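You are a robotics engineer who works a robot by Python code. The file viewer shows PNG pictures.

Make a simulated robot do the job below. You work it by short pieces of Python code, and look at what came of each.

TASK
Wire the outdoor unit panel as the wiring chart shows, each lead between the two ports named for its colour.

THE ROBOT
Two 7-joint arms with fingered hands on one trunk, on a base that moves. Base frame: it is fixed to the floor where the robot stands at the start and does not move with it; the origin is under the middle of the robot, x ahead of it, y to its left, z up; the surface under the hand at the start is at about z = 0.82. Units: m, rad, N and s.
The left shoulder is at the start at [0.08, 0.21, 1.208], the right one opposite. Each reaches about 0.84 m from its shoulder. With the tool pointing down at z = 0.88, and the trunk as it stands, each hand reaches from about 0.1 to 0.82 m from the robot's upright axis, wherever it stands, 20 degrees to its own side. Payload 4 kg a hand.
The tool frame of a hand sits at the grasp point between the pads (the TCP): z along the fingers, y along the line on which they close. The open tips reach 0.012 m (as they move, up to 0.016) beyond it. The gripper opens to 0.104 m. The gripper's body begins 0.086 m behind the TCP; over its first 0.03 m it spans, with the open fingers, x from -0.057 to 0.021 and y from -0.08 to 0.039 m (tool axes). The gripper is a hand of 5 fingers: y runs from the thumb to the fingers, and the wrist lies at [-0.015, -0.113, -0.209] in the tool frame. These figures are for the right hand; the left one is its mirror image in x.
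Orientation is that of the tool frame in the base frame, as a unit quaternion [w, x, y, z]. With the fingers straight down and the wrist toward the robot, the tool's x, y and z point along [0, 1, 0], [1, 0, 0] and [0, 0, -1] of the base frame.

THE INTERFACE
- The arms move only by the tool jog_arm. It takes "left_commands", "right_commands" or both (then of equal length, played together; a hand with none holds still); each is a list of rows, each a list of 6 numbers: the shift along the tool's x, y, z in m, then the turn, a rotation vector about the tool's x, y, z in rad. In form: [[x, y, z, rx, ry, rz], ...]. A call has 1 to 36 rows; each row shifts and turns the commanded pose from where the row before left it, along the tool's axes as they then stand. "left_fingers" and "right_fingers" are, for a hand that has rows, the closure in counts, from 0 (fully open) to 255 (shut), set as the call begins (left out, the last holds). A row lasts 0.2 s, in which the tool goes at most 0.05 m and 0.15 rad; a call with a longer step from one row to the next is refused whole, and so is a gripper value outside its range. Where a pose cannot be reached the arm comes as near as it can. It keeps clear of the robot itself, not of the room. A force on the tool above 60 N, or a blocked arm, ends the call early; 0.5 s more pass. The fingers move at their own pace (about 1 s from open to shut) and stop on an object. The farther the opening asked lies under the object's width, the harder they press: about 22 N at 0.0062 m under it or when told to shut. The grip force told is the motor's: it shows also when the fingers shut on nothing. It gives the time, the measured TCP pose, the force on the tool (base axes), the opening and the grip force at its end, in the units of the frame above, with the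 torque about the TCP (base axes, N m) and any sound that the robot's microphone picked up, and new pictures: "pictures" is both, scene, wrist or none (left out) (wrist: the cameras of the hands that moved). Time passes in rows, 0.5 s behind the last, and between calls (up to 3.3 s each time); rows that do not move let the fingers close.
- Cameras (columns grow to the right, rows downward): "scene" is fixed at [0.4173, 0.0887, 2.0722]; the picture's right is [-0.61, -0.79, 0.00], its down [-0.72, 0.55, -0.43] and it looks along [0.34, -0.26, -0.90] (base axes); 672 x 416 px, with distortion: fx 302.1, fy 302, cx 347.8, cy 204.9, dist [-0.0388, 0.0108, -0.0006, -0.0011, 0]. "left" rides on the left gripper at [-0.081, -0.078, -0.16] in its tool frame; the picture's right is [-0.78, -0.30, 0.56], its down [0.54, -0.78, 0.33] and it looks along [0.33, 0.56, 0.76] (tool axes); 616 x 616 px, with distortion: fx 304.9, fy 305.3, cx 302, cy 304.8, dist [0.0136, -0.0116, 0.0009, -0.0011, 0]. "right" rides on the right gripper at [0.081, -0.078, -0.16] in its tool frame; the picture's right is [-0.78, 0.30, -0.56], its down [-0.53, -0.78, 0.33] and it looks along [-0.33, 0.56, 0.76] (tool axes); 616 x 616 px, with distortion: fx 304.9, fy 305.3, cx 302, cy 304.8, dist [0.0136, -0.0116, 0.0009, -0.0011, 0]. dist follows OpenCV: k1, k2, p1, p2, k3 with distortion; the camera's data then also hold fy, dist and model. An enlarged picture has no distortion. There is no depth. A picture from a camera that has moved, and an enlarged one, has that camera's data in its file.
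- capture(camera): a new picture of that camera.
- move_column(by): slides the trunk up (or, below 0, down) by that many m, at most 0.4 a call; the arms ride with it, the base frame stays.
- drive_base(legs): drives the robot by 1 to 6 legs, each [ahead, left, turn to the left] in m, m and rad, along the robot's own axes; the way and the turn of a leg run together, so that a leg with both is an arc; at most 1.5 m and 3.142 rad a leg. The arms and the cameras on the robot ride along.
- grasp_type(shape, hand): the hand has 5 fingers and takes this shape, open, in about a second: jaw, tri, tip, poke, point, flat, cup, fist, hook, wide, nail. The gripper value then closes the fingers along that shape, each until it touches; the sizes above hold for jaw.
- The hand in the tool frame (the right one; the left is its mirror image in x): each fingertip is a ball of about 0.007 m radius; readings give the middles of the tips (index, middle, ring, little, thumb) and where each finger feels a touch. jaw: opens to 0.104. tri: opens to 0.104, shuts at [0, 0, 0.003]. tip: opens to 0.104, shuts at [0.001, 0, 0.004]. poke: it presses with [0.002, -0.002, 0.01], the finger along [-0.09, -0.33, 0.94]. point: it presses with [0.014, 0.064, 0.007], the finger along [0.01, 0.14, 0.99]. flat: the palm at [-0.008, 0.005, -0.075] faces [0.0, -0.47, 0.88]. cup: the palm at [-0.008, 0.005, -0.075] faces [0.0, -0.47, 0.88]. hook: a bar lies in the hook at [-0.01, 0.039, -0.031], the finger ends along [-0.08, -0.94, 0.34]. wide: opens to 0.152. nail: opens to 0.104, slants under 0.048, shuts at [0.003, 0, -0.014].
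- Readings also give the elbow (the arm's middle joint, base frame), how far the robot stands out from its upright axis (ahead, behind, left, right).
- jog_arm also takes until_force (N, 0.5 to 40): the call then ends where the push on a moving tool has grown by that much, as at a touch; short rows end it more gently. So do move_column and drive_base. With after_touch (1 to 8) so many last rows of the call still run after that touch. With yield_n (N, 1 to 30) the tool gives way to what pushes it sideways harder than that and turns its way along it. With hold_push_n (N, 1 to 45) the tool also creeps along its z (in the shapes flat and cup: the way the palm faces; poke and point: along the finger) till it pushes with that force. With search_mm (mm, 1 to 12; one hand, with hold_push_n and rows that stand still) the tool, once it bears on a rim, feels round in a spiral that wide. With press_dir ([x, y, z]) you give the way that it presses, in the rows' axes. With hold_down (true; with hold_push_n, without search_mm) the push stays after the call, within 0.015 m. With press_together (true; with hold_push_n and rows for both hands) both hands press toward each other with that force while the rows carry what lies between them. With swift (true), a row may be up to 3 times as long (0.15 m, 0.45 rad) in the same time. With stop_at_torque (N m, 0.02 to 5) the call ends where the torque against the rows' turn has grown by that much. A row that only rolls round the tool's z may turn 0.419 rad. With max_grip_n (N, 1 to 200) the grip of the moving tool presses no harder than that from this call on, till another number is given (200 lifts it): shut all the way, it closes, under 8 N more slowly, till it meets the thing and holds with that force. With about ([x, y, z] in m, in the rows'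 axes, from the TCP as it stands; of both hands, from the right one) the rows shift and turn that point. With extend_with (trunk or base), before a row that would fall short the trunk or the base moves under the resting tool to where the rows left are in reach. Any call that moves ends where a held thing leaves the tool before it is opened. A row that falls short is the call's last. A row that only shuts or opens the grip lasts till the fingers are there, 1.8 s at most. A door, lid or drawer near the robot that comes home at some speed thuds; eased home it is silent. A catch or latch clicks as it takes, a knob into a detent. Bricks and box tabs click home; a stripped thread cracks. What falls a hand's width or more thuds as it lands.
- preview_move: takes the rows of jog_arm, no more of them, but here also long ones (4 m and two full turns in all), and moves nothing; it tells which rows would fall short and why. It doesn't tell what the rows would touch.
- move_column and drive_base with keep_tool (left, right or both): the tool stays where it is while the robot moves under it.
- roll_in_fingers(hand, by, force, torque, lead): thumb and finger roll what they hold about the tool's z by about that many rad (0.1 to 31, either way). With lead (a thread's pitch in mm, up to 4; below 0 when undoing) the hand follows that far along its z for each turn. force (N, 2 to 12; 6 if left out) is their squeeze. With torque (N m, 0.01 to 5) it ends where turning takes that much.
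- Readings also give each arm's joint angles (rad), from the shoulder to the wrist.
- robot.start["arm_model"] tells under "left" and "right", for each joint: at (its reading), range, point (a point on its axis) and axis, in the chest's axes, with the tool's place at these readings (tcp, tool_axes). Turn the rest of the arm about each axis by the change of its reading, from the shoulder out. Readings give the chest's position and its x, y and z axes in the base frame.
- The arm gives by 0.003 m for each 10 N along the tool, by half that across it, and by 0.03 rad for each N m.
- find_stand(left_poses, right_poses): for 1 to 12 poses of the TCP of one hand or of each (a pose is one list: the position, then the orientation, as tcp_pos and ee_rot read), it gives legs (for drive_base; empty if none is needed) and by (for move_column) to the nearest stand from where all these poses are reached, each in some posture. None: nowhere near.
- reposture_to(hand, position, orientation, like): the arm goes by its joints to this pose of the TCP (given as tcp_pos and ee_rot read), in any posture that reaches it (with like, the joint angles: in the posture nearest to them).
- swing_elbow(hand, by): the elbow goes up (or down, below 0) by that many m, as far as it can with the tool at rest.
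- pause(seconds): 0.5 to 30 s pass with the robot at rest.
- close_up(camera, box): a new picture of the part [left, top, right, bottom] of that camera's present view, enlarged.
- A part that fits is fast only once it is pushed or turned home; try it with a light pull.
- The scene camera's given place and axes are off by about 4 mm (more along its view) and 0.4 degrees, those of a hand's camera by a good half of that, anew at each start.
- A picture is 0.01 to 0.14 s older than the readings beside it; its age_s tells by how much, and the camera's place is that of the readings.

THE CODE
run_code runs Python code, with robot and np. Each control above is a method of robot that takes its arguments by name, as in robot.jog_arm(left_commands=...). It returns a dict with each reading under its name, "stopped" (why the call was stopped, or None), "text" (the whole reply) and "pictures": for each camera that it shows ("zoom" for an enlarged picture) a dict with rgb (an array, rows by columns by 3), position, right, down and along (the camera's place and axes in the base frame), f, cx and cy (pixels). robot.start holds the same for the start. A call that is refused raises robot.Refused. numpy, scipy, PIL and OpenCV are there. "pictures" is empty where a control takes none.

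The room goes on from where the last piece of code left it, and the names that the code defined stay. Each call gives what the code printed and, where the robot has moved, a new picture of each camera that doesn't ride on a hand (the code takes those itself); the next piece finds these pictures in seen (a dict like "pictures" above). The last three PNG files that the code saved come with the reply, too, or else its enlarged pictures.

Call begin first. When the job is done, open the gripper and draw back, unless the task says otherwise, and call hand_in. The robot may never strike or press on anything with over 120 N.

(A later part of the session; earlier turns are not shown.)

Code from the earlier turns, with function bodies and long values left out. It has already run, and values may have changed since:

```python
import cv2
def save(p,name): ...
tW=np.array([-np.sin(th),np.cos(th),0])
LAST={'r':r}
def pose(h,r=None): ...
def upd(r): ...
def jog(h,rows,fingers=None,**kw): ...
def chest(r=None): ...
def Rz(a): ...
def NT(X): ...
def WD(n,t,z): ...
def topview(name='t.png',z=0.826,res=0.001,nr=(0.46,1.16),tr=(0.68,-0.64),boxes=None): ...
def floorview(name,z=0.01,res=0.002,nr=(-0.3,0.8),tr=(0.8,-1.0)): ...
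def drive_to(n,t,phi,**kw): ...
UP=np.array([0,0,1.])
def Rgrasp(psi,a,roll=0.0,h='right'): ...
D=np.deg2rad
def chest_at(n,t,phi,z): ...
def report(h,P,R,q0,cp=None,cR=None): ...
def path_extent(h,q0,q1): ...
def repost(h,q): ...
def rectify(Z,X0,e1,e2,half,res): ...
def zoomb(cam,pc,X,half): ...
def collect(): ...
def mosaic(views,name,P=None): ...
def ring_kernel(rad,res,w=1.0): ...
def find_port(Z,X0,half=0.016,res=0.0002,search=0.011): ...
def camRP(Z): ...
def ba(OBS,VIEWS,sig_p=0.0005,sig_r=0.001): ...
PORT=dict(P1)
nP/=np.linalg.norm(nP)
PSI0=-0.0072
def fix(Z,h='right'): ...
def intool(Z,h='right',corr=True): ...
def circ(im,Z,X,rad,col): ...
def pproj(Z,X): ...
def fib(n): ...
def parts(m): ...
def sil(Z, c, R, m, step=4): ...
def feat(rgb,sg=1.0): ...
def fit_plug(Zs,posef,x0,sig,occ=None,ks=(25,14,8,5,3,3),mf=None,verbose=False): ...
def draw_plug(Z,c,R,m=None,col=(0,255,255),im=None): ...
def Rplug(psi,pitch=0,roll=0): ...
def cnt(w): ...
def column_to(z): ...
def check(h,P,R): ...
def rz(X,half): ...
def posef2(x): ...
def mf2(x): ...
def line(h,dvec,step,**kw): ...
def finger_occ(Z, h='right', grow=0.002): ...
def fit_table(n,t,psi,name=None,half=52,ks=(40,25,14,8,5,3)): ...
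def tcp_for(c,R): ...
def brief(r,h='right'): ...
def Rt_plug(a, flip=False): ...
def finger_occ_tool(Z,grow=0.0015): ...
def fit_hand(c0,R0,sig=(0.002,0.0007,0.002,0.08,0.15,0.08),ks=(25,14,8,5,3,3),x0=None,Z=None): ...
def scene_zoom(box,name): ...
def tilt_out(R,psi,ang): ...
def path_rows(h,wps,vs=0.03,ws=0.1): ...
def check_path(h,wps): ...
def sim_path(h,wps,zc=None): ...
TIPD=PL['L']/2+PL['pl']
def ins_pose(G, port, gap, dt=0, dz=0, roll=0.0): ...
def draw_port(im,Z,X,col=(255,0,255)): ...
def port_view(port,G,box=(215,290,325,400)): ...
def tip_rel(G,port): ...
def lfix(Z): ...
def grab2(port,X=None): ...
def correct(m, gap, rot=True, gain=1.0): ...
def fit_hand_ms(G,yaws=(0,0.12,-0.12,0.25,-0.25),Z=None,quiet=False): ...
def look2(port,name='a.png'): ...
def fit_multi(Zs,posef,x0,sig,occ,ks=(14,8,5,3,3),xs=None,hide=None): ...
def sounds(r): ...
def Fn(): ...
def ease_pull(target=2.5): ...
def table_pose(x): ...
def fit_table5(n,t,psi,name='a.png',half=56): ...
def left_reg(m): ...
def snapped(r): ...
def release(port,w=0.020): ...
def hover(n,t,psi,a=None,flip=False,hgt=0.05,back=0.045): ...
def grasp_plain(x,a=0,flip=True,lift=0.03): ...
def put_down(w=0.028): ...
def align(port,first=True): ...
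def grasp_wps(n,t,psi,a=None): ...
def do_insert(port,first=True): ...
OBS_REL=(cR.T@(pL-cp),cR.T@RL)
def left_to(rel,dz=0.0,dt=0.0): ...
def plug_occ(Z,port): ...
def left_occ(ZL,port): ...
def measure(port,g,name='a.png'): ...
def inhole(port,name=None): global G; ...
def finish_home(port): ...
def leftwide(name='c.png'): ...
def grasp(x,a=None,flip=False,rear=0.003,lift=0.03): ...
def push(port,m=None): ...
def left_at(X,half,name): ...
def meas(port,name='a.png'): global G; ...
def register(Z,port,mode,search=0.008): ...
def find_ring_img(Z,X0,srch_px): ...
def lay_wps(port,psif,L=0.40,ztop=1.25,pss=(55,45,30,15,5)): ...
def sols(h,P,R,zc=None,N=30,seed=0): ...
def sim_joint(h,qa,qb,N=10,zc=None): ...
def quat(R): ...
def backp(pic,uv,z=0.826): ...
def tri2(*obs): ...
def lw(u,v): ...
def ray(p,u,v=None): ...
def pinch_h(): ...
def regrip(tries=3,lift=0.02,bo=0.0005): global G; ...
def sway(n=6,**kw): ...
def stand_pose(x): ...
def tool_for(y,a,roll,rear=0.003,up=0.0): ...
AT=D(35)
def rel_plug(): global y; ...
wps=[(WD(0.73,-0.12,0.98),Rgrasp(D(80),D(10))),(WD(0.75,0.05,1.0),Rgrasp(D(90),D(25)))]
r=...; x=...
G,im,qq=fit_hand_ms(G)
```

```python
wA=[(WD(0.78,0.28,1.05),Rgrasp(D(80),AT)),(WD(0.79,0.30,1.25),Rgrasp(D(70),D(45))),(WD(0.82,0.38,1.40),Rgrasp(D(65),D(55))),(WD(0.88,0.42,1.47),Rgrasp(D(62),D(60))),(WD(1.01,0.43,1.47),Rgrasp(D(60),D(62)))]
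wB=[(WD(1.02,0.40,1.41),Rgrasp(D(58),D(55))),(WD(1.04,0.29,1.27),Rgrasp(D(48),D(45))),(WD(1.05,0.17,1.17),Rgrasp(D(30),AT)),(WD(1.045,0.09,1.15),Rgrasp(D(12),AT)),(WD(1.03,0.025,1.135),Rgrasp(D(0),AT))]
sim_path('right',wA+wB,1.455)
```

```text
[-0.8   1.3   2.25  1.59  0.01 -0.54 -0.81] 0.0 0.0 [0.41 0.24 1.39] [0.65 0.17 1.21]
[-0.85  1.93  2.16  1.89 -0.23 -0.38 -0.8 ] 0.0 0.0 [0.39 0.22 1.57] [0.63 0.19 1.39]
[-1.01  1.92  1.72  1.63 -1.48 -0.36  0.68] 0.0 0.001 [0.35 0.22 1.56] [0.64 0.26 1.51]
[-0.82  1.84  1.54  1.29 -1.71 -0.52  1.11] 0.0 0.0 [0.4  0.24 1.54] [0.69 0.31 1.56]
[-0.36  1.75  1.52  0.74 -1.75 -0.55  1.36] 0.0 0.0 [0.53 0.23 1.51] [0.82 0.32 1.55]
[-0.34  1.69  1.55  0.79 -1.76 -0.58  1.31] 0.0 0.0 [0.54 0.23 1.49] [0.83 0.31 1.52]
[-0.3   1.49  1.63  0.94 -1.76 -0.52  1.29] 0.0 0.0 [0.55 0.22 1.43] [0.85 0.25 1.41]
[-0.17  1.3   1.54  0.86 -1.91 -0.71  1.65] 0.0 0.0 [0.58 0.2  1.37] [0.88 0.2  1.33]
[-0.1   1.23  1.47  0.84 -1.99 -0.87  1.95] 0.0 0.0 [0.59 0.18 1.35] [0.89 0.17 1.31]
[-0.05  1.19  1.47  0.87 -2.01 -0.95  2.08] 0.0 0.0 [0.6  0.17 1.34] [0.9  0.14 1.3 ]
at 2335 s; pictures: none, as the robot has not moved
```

```python
r=line('right',[0,0,0.04],0.01)
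r=column_to(1.455)
if check_path('right',wA[:3]):
    for w in wA[:2]:
        r=jog('right',path_rows('right',[w],0.018,0.07)); brief(r); print(r['right_joint angles'],NT(r['right_elbow']).round(2))
_=topview('t.png')
G,im,qq=fit_hand_ms(G); save(im,'b.png')
```

```text
tcp [0.7803 0.2793 1.0506] F [ 0.7 -0.2 -0.6] w 0.0044 gf 21.9 tips [0.0015, 0.0081, 0.0049] [0.0008, -0.0116, 0.0016] touch [[0.0008, 0.0039, 0.0042], None, None, None, [0.0009, -0.0067, 0.0023]] []
[-0.826, 1.283, 2.22, 1.609, -0.023, -0.548, -0.74] [0.4  0.24 1.38]
tcp [0.7897 0.2992 1.2505] F [-0.2 -0.4 -0.4] w 0.0044 gf 22.0 tips [0.0015, 0.0081, 0.0049] [0.0008, -0.0116, 0.0016] touch [[0.0008, 0.0039, 0.0042], None, None, None, [0.0011, -0.0083, 0.0032]] []
[-1.072, 1.34, 1.665, 1.904, -0.735, -0.724, 0.298] [0.33 0.22 1.39]
hand: c [ 2.  -0.6  8.9] roll,pitch(dn),yaw [ 5.1 -2.1 -3.4] q 0.98
at 2345 s; pictures: scene, t.png, b.png
```

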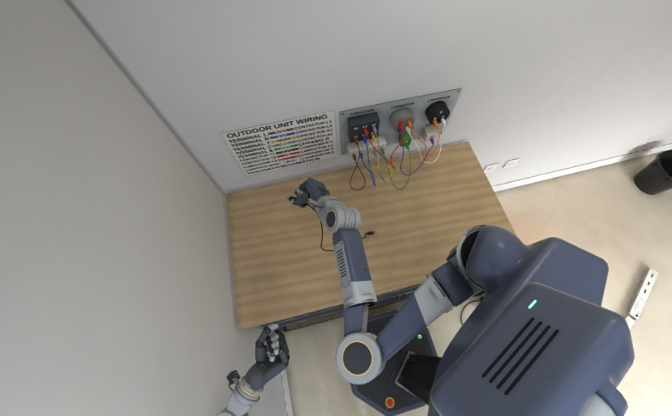

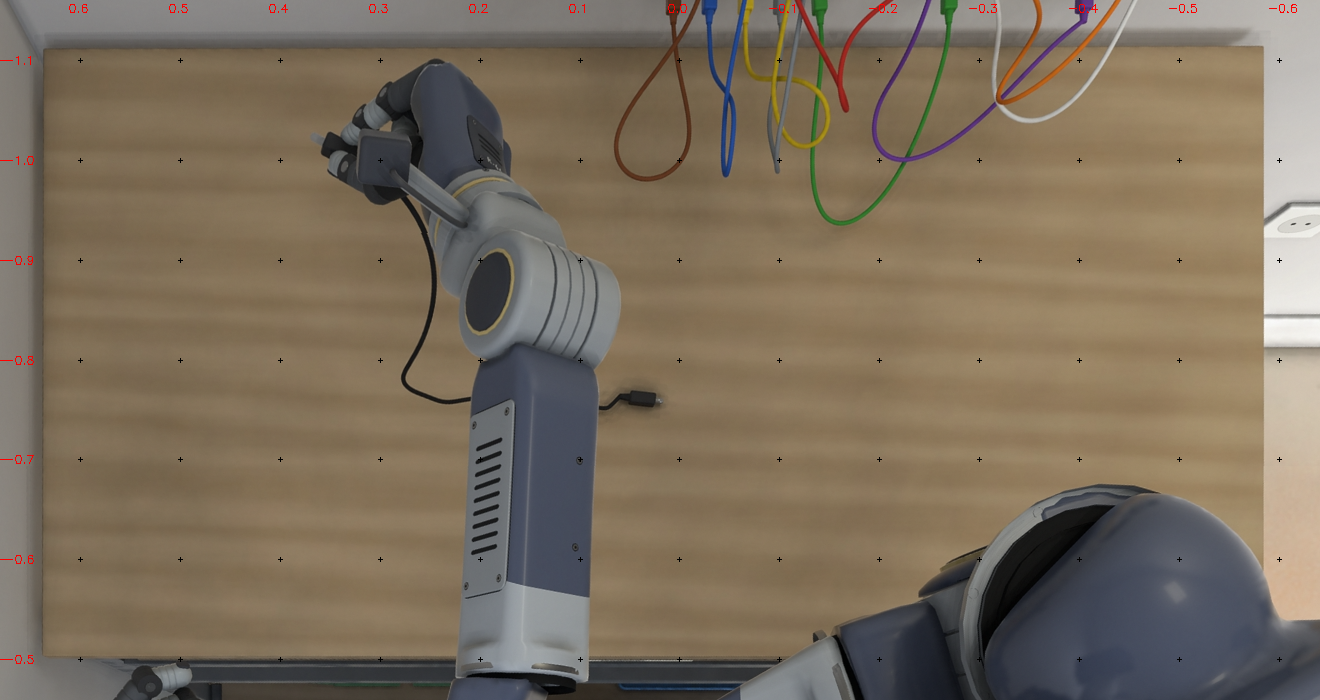

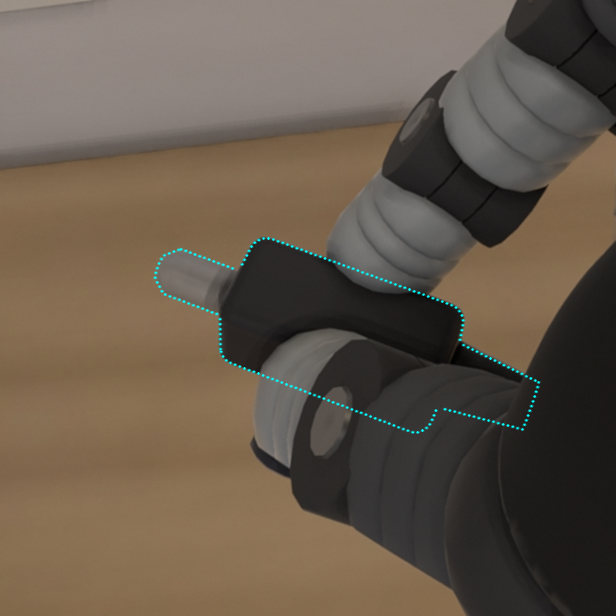

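```python
if check_path('right',wA[2:]):
    for w in wA[2:4]:
        r=jog('right',path_rows('right',[w],0.012,0.06)); brief(r); print(r['right_joint angles'],NT(r['right_elbow']).round(2))
upd(robot.pause(seconds=1.5))
G,im,qq=fit_hand_ms(G); save(im,'b.png')
scene_zoom([200,130,420,290],'t.png')
leftwide('a.png')
```

```text
tcp [0.819  0.3791 1.4009] F [-0.5 -0.3 -0.3] w 0.0044 gf 22.1 tips [0.0022, 0.0074, 0.0037] [0.0014, -0.0137, 0.0028] touch [[0.0009, 0.004, 0.0042], None, None, None, [0.0007, -0.0077, 0.0034]] []
[-1.023, 1.695, 1.487, 1.642, -1.333, -0.592, 0.756] [0.34 0.23 1.49]
tcp [0.88   0.4206 1.4698] F [ 0.4 -1.   0.4] w 0.0044 gf 22.0 tips [0.0022, 0.0074, 0.0037] [0.0014, -0.0137, 0.0028] touch [[0.0006, 0.0038, 0.0045], None, None, None, [0.0013, -0.0081, 0.0033]] []
[-0.813, 1.74, 1.386, 1.299, -1.55, -0.635, 1.093] [0.4  0.24 1.5 ]
hand: c [ 1.3 -0.9  9.1] roll,pitch(dn),yaw [ 0.1 -3.1  3. ] q 0.98
at 2356 s; pictures: scene, b.png, t.png, a.png
```

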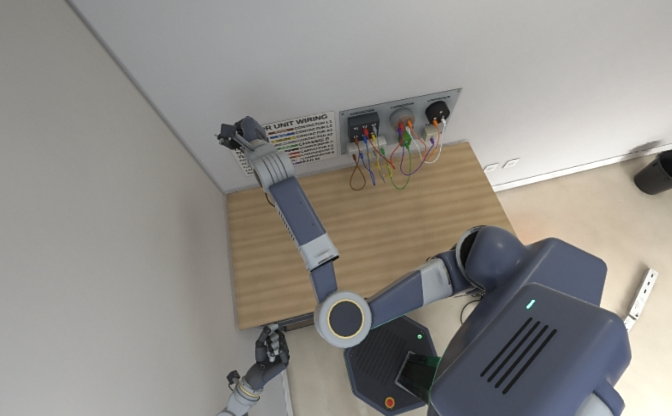

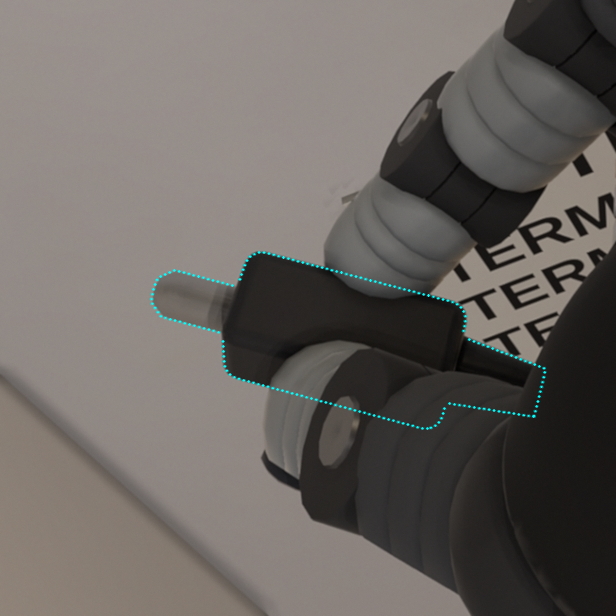

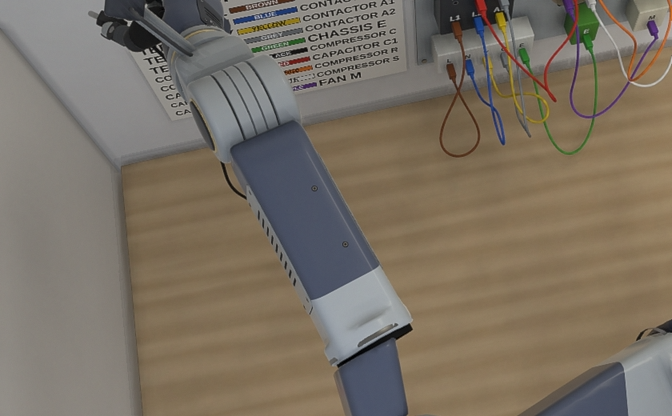

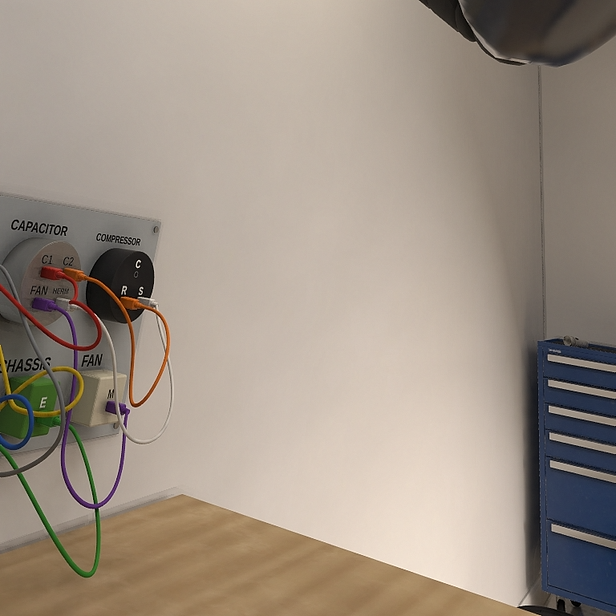

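```python
for w in wA[4:]:
    r=jog('right',path_rows('right',[w],0.012,0.06)); brief(r); print(r['right_joint angles'],NT(r['right_elbow']).round(2))
upd(robot.pause(seconds=1.5))
scene_zoom([200,110,420,270],'a.png')
if check_path('right',wB):
    for w in wB[:2]:
        r=jog('right',path_rows('right',[w],0.012,0.06)); brief(r); print(r['right_joint angles'],NT(r['right_elbow']).round(2))
scene_zoom([200,110,420,270],'t.png')
G,im,qq=fit_hand_ms(G); save(im,'b.png')
```

```text
tcp [1.012  0.4304 1.4702] F [ 0.3 -0.3 -1.2] w 0.0043 gf 22.0 tips [0.0017, 0.0082, 0.0044] [-0.0009, -0.0138, 0.0035] touch [[0.0011, 0.0045, 0.0037], None, None, None, [0.0008, -0.0085, 0.0027]] []
[-0.358, 1.7, 1.389, 0.763, -1.59, -0.604, 1.328] [0.54 0.23 1.49]
tcp [1.0202 0.3992 1.4091] F [ 0.6  0.4 -0.6] w 0.0043 gf 21.9 tips [0.0017, 0.0082, 0.0044] [-0.0009, -0.0138, 0.0035] touch [[-0.0002, 0.0036, 0.0043], None, None, None, [0.0003, -0.0079, 0.0025]] []
[-0.351, 1.632, 1.419, 0.819, -1.592, -0.628, 1.265] [0.54 0.23 1.47]
tcp [1.0389 0.2899 1.2689] F [-0.4 -0.4  0.1] w 0.0047 gf 22.1 tips [0.0017, 0.0082, 0.0044] [0.0003, -0.0115, 0.0016] touch [[0.0012, 0.0041, 0.0039], None, None, None, [0.0014, -0.0075, 0.0029]] []
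[-0.316, 1.424, 1.504, 0.967, -1.6, -0.579, 1.267] [0.55 0.22 1.41]
hand: c [ 7.9 -8.  -6. ] roll,pitch(dn),yaw [-9.7  5.7 -2.3] q 0.53
at 2368 s; pictures: scene, a.png, t.png, b.png
```

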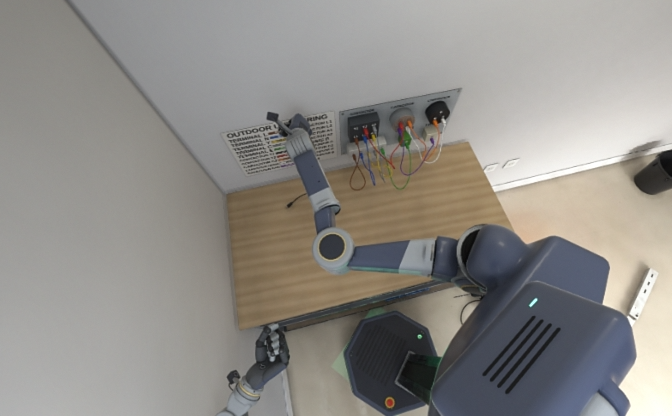

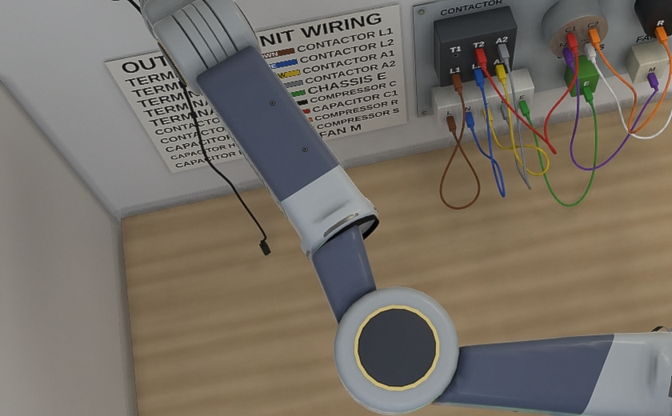

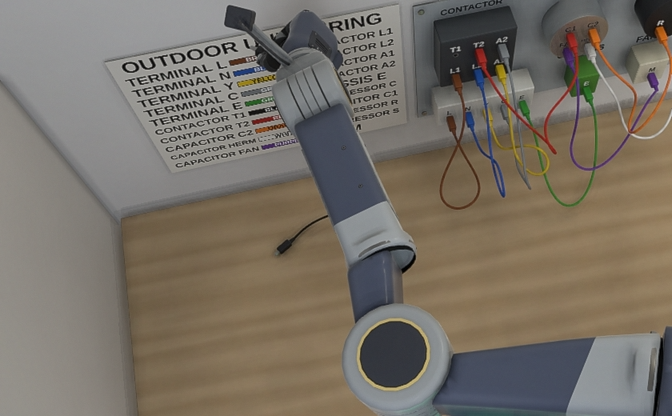

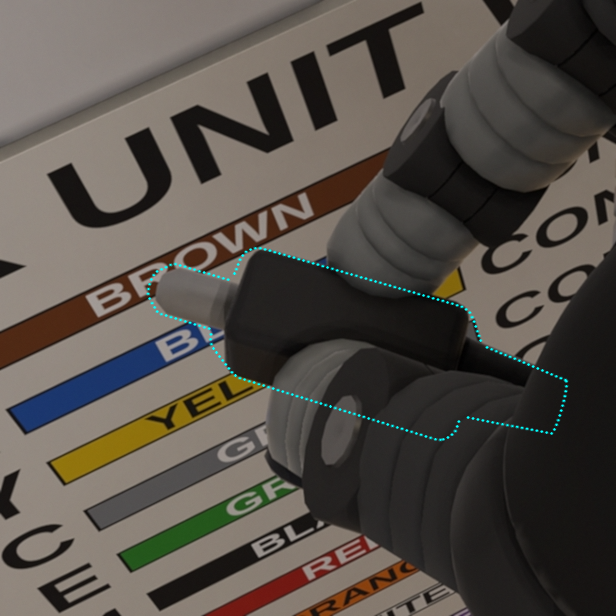

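```python
G=(np.array([0.0012,-0.0007,0.0091]),Rt_plug(AT))
for w in wB[2:]:
    r=jog('right',path_rows('right',[w],0.012,0.06),until_force=4); brief(r); print(r['right_joint angles'],NT(r['right_elbow']).round(2))
    if r['stopped']: break
g,im,qq=fit_hand_ms(G); save(im,'b.png')
_=topview('t.png',nr=(0.66,1.16),tr=(0.68,-0.3))
save(robot.capture(camera='right')['pictures']['right'],'a.png')
```

```text
tcp [1.0508 0.1691 1.1734] F [ 0.2 -0.5 -0.1] w 0.0046 gf 21.9 tips [0.0017, 0.0082, 0.0044] [0.0017, -0.0129, 0.0022] touch [[0.0012, 0.0047, 0.004], None, None, None, [0.0005, -0.0086, 0.0026]] []
[-0.176, 1.258, 1.454, 0.887, -1.796, -0.73, 1.606] [0.58 0.19 1.36]
tcp [1.0451 0.0922 1.1493] F [ 0.3  0.2 -0.2] w 0.0045 gf 21.7 tips [0.0017, 0.0082, 0.0044] [0.0002, -0.0125, 0.0031] touch [[0.0009, 0.0042, 0.0036], None, None, None, [0.0008, -0.0084, 0.0024]] []
[-0.099, 1.178, 1.361, 0.852, -1.871, -0.911, 1.922] [0.59 0.17 1.34]
tcp [1.0294 0.0232 1.1343] F [-0.2  0.2 -0.4] w 0.0045 gf 22.3 tips [0.0017, 0.0082, 0.0044] [0.0002, -0.0125, 0.0031] touch [[0.0004, 0.0039, 0.0038], None, None, None, [0.0007, -0.0089, 0.0035]] []
[-0.054, 1.141, 1.375, 0.892, -1.902, -0.986, 2.04] [0.6  0.16 1.33]
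hand: c [ 1.  -0.9  9. ] roll,pitch(dn),yaw [ 1.2 -3.4  2.5] q 0.98
at 2383 s; pictures: scene, b.png, t.png, a.png
```

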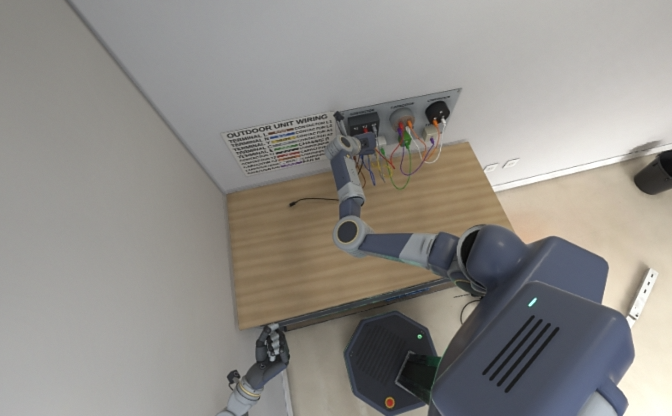

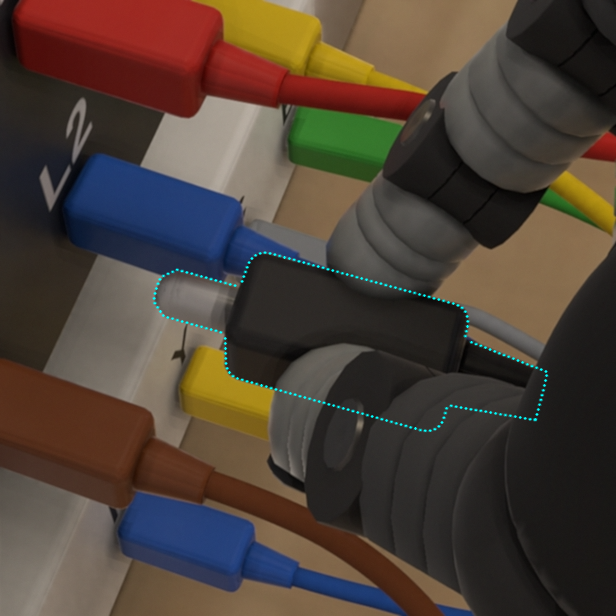

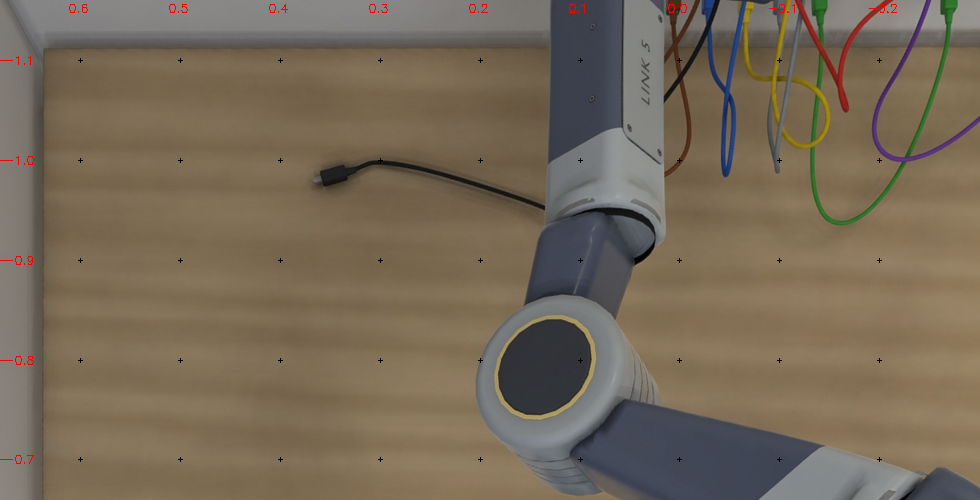

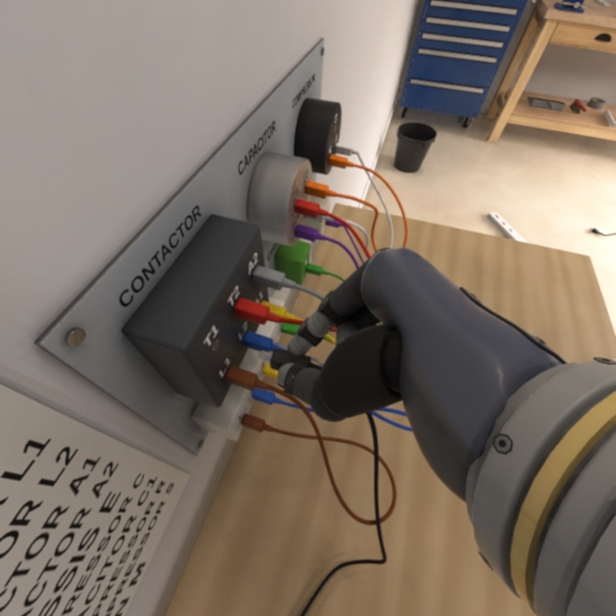

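```python
G=g
r=upd(robot.move_column(by=float(1.29-chest()[0][2]),keep_tool='right')); brief(r); print(r['right_joint angles'],NT(r['right_elbow']).round(2),chest()[0])
print(left_to(OBS_REL,dz=0.06))
leftwide('b.png')
look2('T1','a.png');
```

```text
tcp [1.0289 0.0222 1.1366] F [-0.3  0.5  0.2] w 0.0045 gf 21.7 tips [0.0017, 0.0082, 0.0044] [0.0001, -0.0118, 0.0027] touch [[0.001, 0.0038, 0.0043], None, None, None, [0.0013, -0.0082, 0.003]] []
[-0.098, 1.456, 1.319, 1.042, -1.986, -1.14, 1.754] [0.61 0.19 1.25] [ 0.2259 -0.0532  1.2887]
left at [0.807 0.311 1.22 ] elbow [0.32 0.42 1.14] [-0.089, 1.079, -0.897, 0.754, -0.576, 0.949, -0.862]
True
at 2392 s; pictures: scene, b.png, a.png
```

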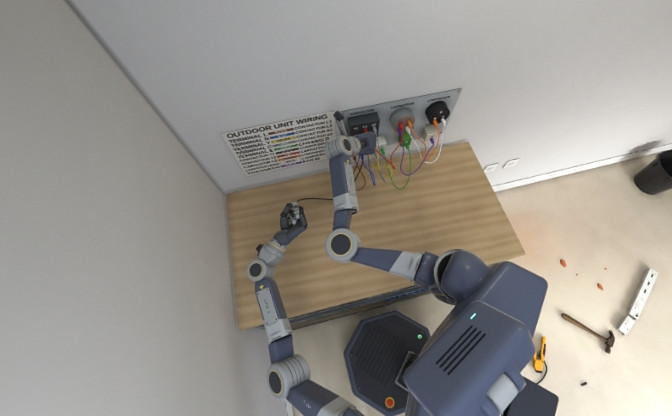

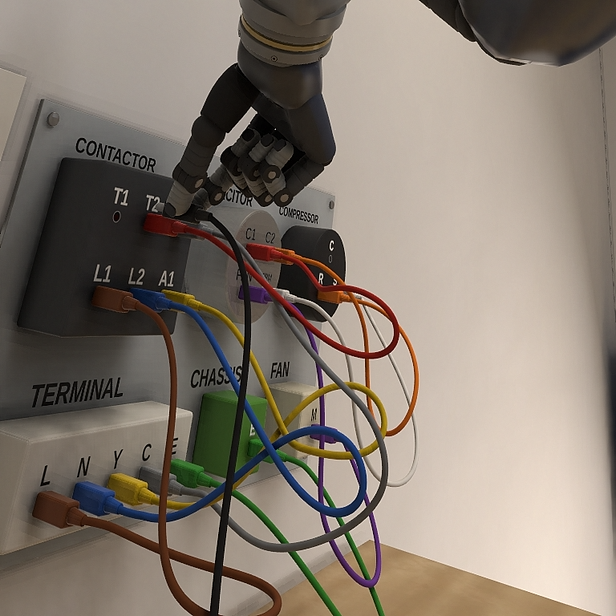

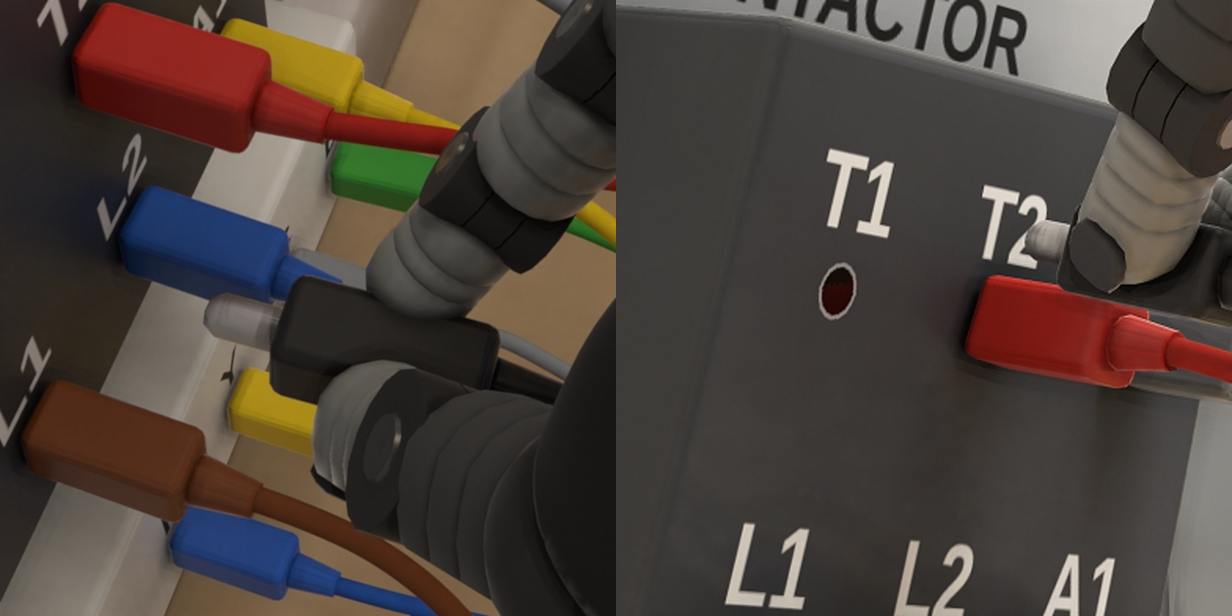

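```python
m=align('T1')
print(None if m is None else (m['tip']*1000,np.rad2deg(m['ang'])))
```

```text
T1 tip n,t,z [-18.2   2.2  -0.1] yaw,pitch [0.6 1.6] q 0.84 ringR 1.00/0.3 ringL 1.00/1.5 c_tool [ 1.7 -1.4  7.1]
T1 tip n,t,z [-7.5  0.4  0.2] yaw,pitch [0.6 0. ] q 0.75 ringR 1.00/1.2 ringL 1.00/1.9 c_tool [ 1.9 -1.6  6.5]
T1 tip n,t,z [-3.7 -0.6  0.2] yaw,pitch [-0.7 -0.1] q 0.75 ringR 1.00/0.7 ringL 0.97/0.1 c_tool [ 2.1 -1.3  7.1]
T1 tip n,t,z [-4.8 -0.7 -0.1] yaw,pitch [-1.  -0.1] q 0.73 ringR 1.00/0.5 ringL 1.00/0.1 c_tool [ 2.3 -1.6  6.6]
T1 tip n,t,z [-4.8  0.   0.2] yaw,pitch [-0.6 -0. ] q 0.74 ringR 1.00/0.9 ringL 1.00/0.0 c_tool [ 2.1 -1.4  7. ]
(array([-4.7796,  0.0369,  0.174 ]), array([-0.5775, -0.0299]))
at 2401 s; pictures: scene, a.png
```

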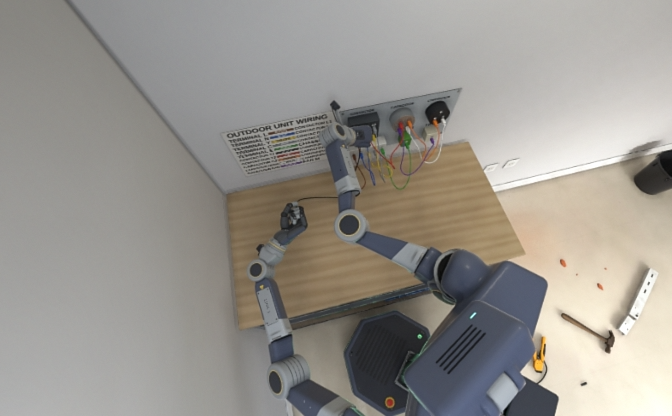

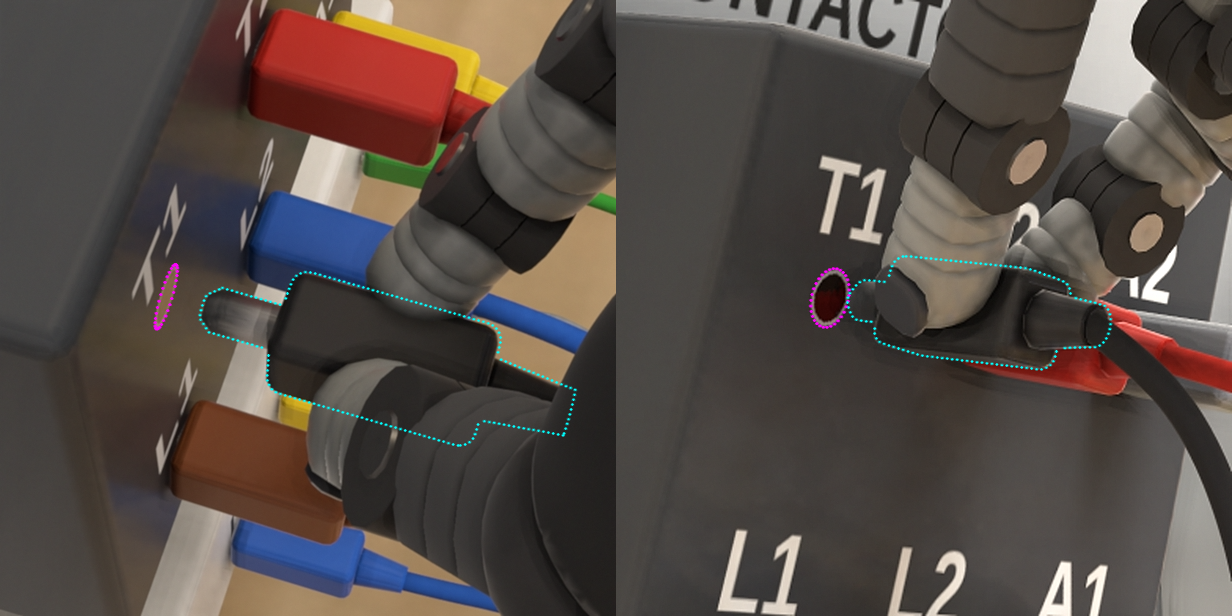

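```python
ok=push('T1',m); print(ok); brief(LAST['r'])
```

```text
depth 2.2 lat 0.7 -0.6 yaw,pitch,roll [ 2.5 -0.5  3.4] q 0.88 F [-2.7 -0.3  0.8] gf 21.9 []
 depth 2.3 lat 0.7 3.0 yaw,pitch,roll [5.  5.2 2.5] q 0.67 F [-4.  -1.1  0.3] gf 22.1 []
 depth 3.8 lat 1.9 5.3 yaw,pitch,roll [5.2 6.7 2.4] q 0.68 F [-3.5 -1.7  0.7] gf 22.0 []
 depth 2.9 lat 1.9 5.8 yaw,pitch,roll [5.  8.  2.8] q 0.61 F [-4.5 -2.9 -1.9] gf 21.7 []
halt
False
tcp [1.0683 0.0255 1.1322] F [-4.5 -2.9 -1.9] w 0.0044 gf 21.7 tips [0.0011, 0.0092, 0.0055] [0.0006, -0.0122, 0.0024] touch [[0.0005, 0.0044, 0.0041], None, None, None, [0.0007, -0.0067, 0.0028]] []
at 2407 s; pictures: scene, a.png
```

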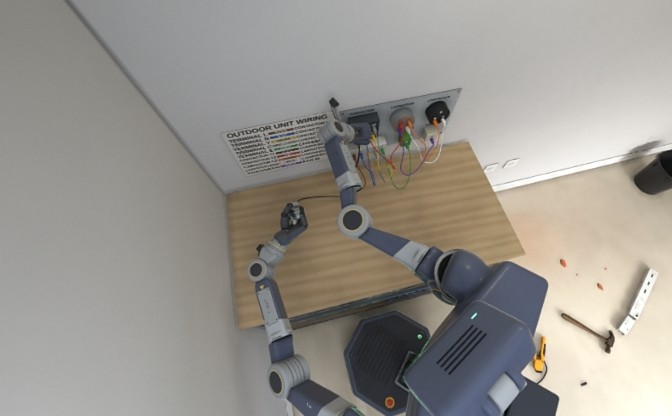

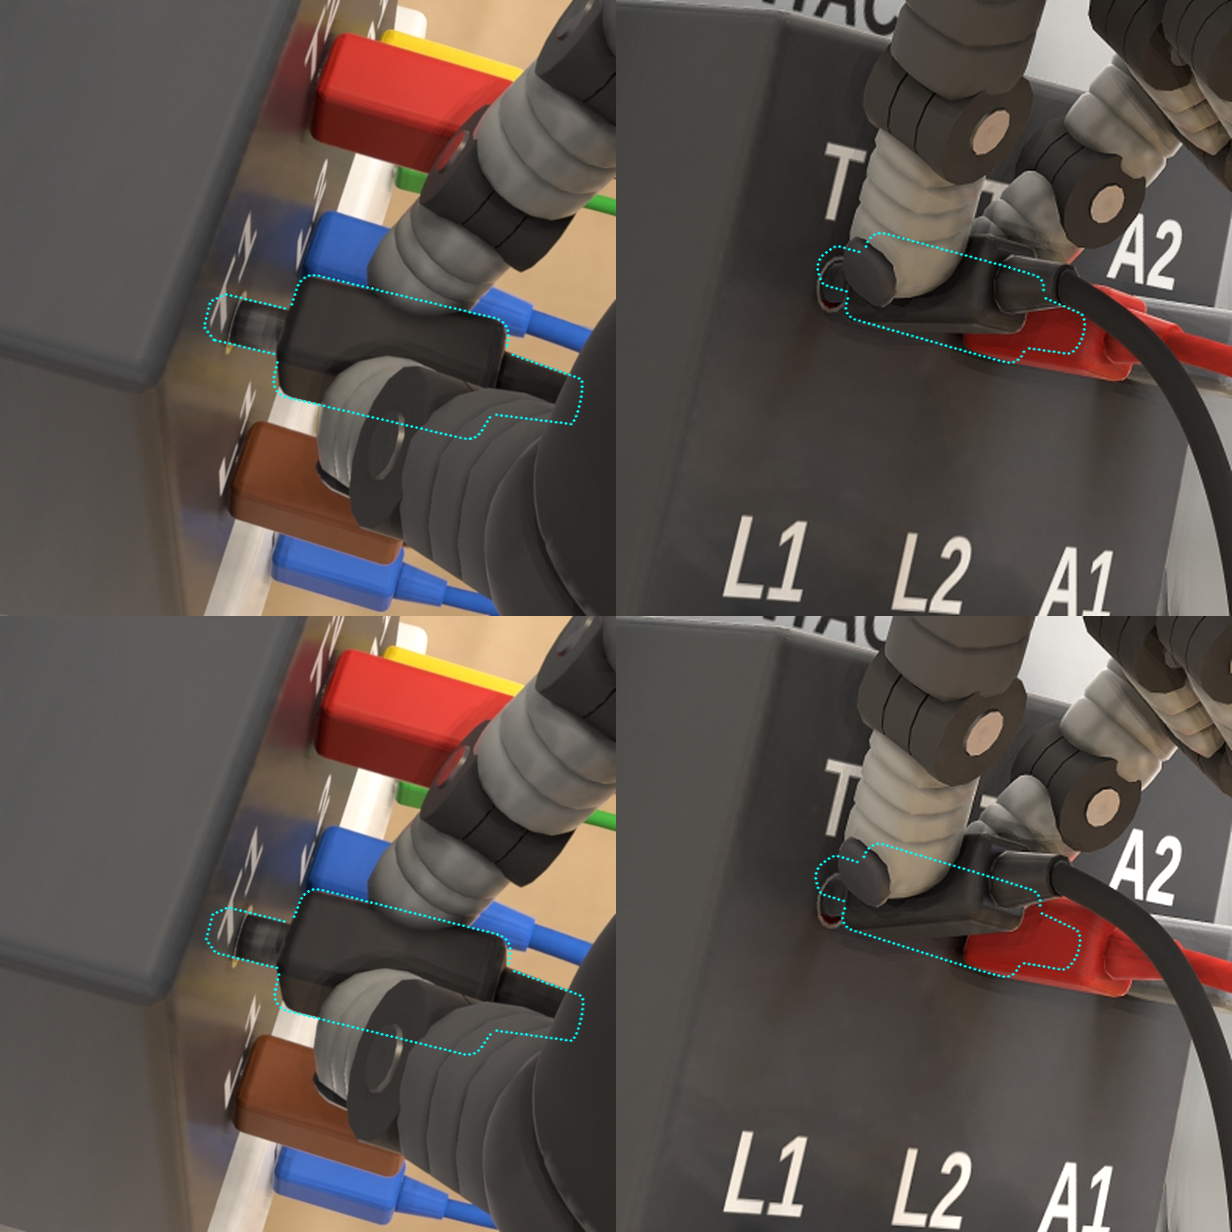

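```python
r=line('right',-UP*0.0035-tW*0.002,0.0006); r=upd(robot.pause(seconds=0.7)); brief(r)
im=look2('T1',None)
def enh(im,g=0.6): return (255*np.clip(im/255.*1.5,0,1)**g).astype(np.uint8)
save(enh(im,0.9),'a.png')
```

```text
tcp [1.0678 0.0233 1.1283] F [-6.4 -1.6  0.2] w 0.0037 gf 21.6 tips [0.0011, 0.0092, 0.0055] [0.0006, -0.0122, 0.0024] touch [[0.0014, 0.0045, 0.0035], None, None, None, [0.0014, -0.0077, 0.0031]] []
at 2410 s; pictures: scene, a.png
```

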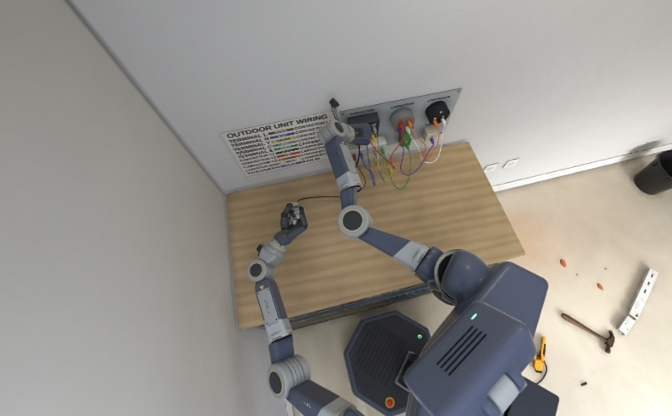

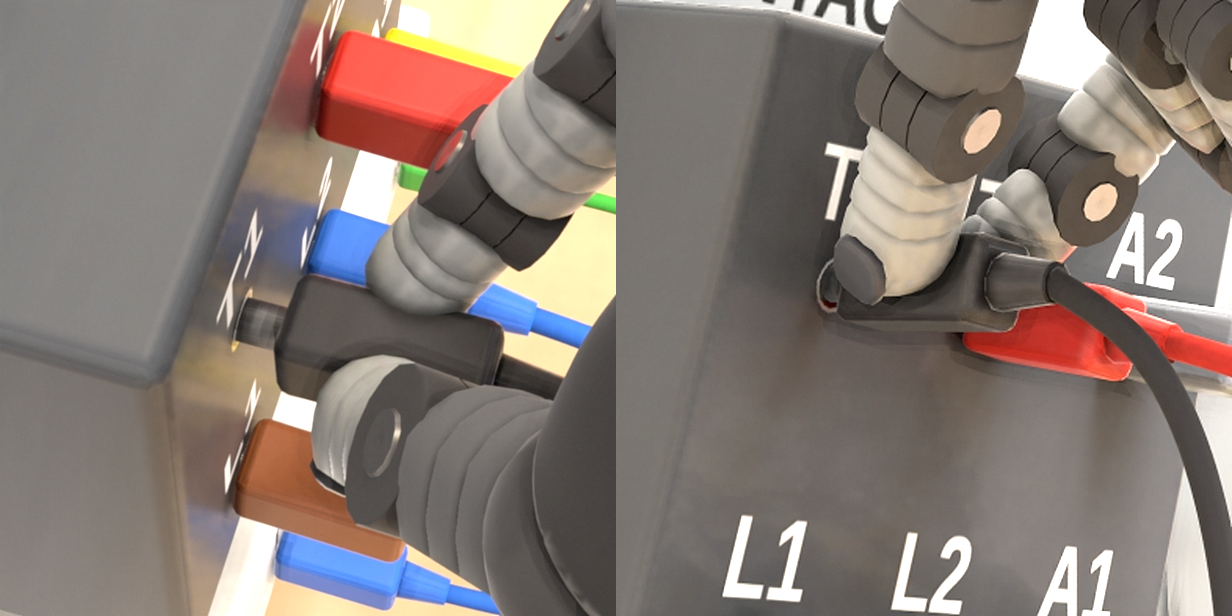

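```python
feat0=feat
def feat_dark(rgb,sg=1.3):
    im=cv2.GaussianBlur(rgb.astype(np.float32),(0,0),sg); mx=im.max(2)
    l=np.log(np.clip(mx,0,115)+8)
    lg=np.log(im+12)
    return np.stack([np.clip(1.0*(lg[...,0]-lg[...,1]),-0.2,0.2),np.clip(1.0*(lg[...,2]-lg[...,1]),-0.2,0.2),2.2*l],-1)
ZR,ZL=grab2('T1')
FR,FL=feat_dark(ZR['rgb']),feat_dark(ZL['rgb'])
def vis(F): 
    v=F[...,2]; v=(v-np.percentile(v,0.5))/(v.max()-np.percentile(v,0.5)); return np.repeat((255*np.clip(v,0,1)).astype(np.uint8)[...,None],3,2)
oL=left_occ(ZL,'T1'); vL=vis(FL); vL[oL,0]=255
save(np.hstack([vis(FR),np.rot90(vL,2)]),'b.png')
```

```text
at 2410 s; pictures: b.png
```

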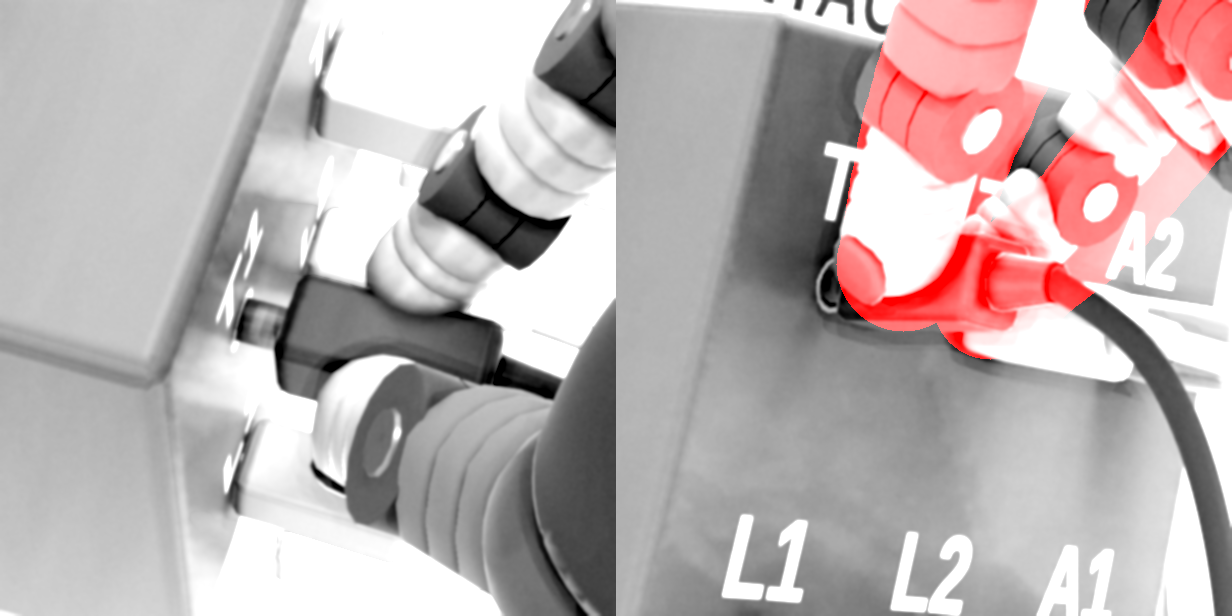

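```python
def thumb_occ(Z,grow=0.0):
    p,R=pose('right'); t=np.array(LAST['r']['right_fingertips'])[4]; m=np.zeros(Z['rgb'].shape[:2],np.uint8)
    ch=[(t,0.0078),(t+[0,-0.009,-0.020],0.0098),(t+[0.001,-0.018,-0.052],0.0125)]
    for (a,ra),(b,rb) in zip(ch[:-1],ch[1:]):
        for s in np.linspace(0,1,12):
            uv,z=pproj(Z,p+R@(a+(b-a)*s)); cv2.circle(m,(int(uv[0]),int(uv[1])),int((ra+(rb-ra)*s+grow)*Z['f']/z),1,-1)
    return m>0
def inhole2(port,name='a.png',d0=0.003,pits=(0,-0.08,-0.16,0.08)):
    global feat
    ZR,ZL=grab2(port); face=PORT[port]; Ztool=intool(ZR)
    Rc=camRP(ZR)[0]@camRP(Ztool)[0].T; pcam=ZR['position']-Rc@Ztool['position']; c0=pcam+Rc@G[0]; R0=Rc@G[1]
    def basis(Z):
        los=face-Z['position']; los/=np.linalg.norm(los); e1=np.cross(los,nP); e1/=np.linalg.norm(e1); return e1,np.cross(los,e1)
    B=[basis(ZR),basis(ZL)]
    def pf(x,v):
        Rp=Rplug(PSI0+x[0],x[1],x[2]); c=face+nP*x[3]-Rp[:,0]*TIPD
        return c+x[4+2*v]*B[v][0]+x[5+2*v]*B[v][1],Rp
    occ=[finger_occ_tool(Ztool,0.0008),thumb_occ(ZL)|plug_occ(ZL,port)]; best=None
    yaw=np.arctan2(R0[:,0]@tW,R0[:,0]@nP)-PSI0
    feat=feat_dark
    try:
        for p0 in pits:
            x0=np.array([yaw,p0,0.03,d0,0,0,0,0])
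            x,q2=fit_multi([ZR,ZL],pf,x0,(0.15,0.15,0.06,0.003,0.0015,0.001,0.001,0.001),occ,hide=face,ks=(16,10,6,4,3))
            if best is None or q2>best[1]: best=(x,q2)
    finally: feat=feat0
    x,q2=best
    Ze=[dict(Z,rgb=enh(Z['rgb'],0.9)) for Z in (ZR,ZL)]
    im=np.hstack([draw_plug(Ze[0],*pf(x,0)),np.rot90(draw_plug(Ze[1],*pf(x,1)),2)])
    if name: save(im,name)
    r=LAST['r']
    print(' depth %.1f yaw,pitch,roll'%(x[3]*1000),np.rad2deg(x[:3]).round(1),'off',(x[4:]*1000).round(1),'q %.2f'%q2,'F',NT(r['right_wrist_force']).round(1),'gf',r['right_gripper_force'],sounds(r))
    return dict(ang=x[:2],depth=x[3],im=im,q=q2)
s=inhole2('T1')
```

```text
depth 3.4 yaw,pitch,roll [ 0.3 -0.7 -0.4] off [ 1.1 -0.5  0.6  0.6] q 0.60 F [-6.4 -1.6  0.2] gf 21.6 []
at 2410 s; pictures: a.png
```

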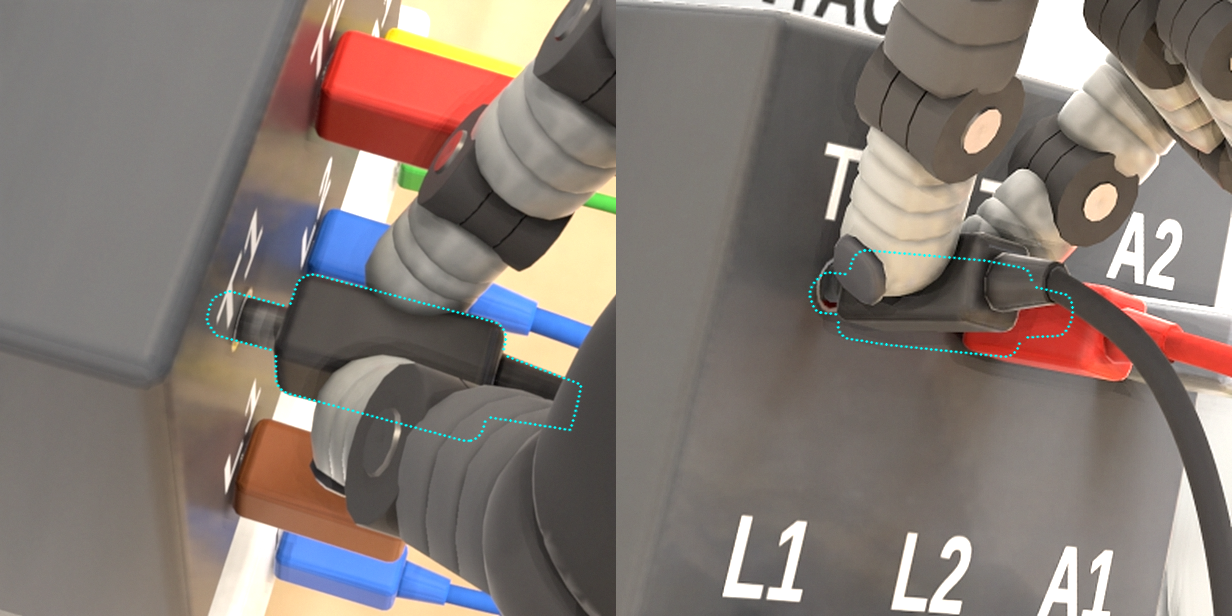

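```python
def ideal(port,depth,name='a.png'):
    ZR,ZL=grab2(port); Rp=Rplug(PSI0); c=PORT[port]+nP*depth-Rp[:,0]*TIPD
    Ze=[dict(Z,rgb=enh(Z['rgb'],0.9)) for Z in (ZR,ZL)]
    ims=[draw_plug(Z,c,Rp,im=draw_port(Z['rgb'].copy(),Z,PORT[port])) for Z in Ze]
    im=np.hstack([ims[0],np.rot90(ims[1],2)])
    if name: save(im,name)
    r=LAST['r']; print('tcp',NT(pose('right')[0]),'F',NT(r['right_wrist_force']).round(1),'gf',r['right_gripper_force'],sounds(r))
    return im
r=line('right',-UP*0.0025-nP*0.0005,0.0005); r=upd(robot.pause(seconds=0.7))
_=ideal('T1',0.0035)
```

```text
tcp [1.068  0.0242 1.1279] F [-5.9 -1.7  1.1] gf 22.3 []
at 2412 s; pictures: scene, a.png
```

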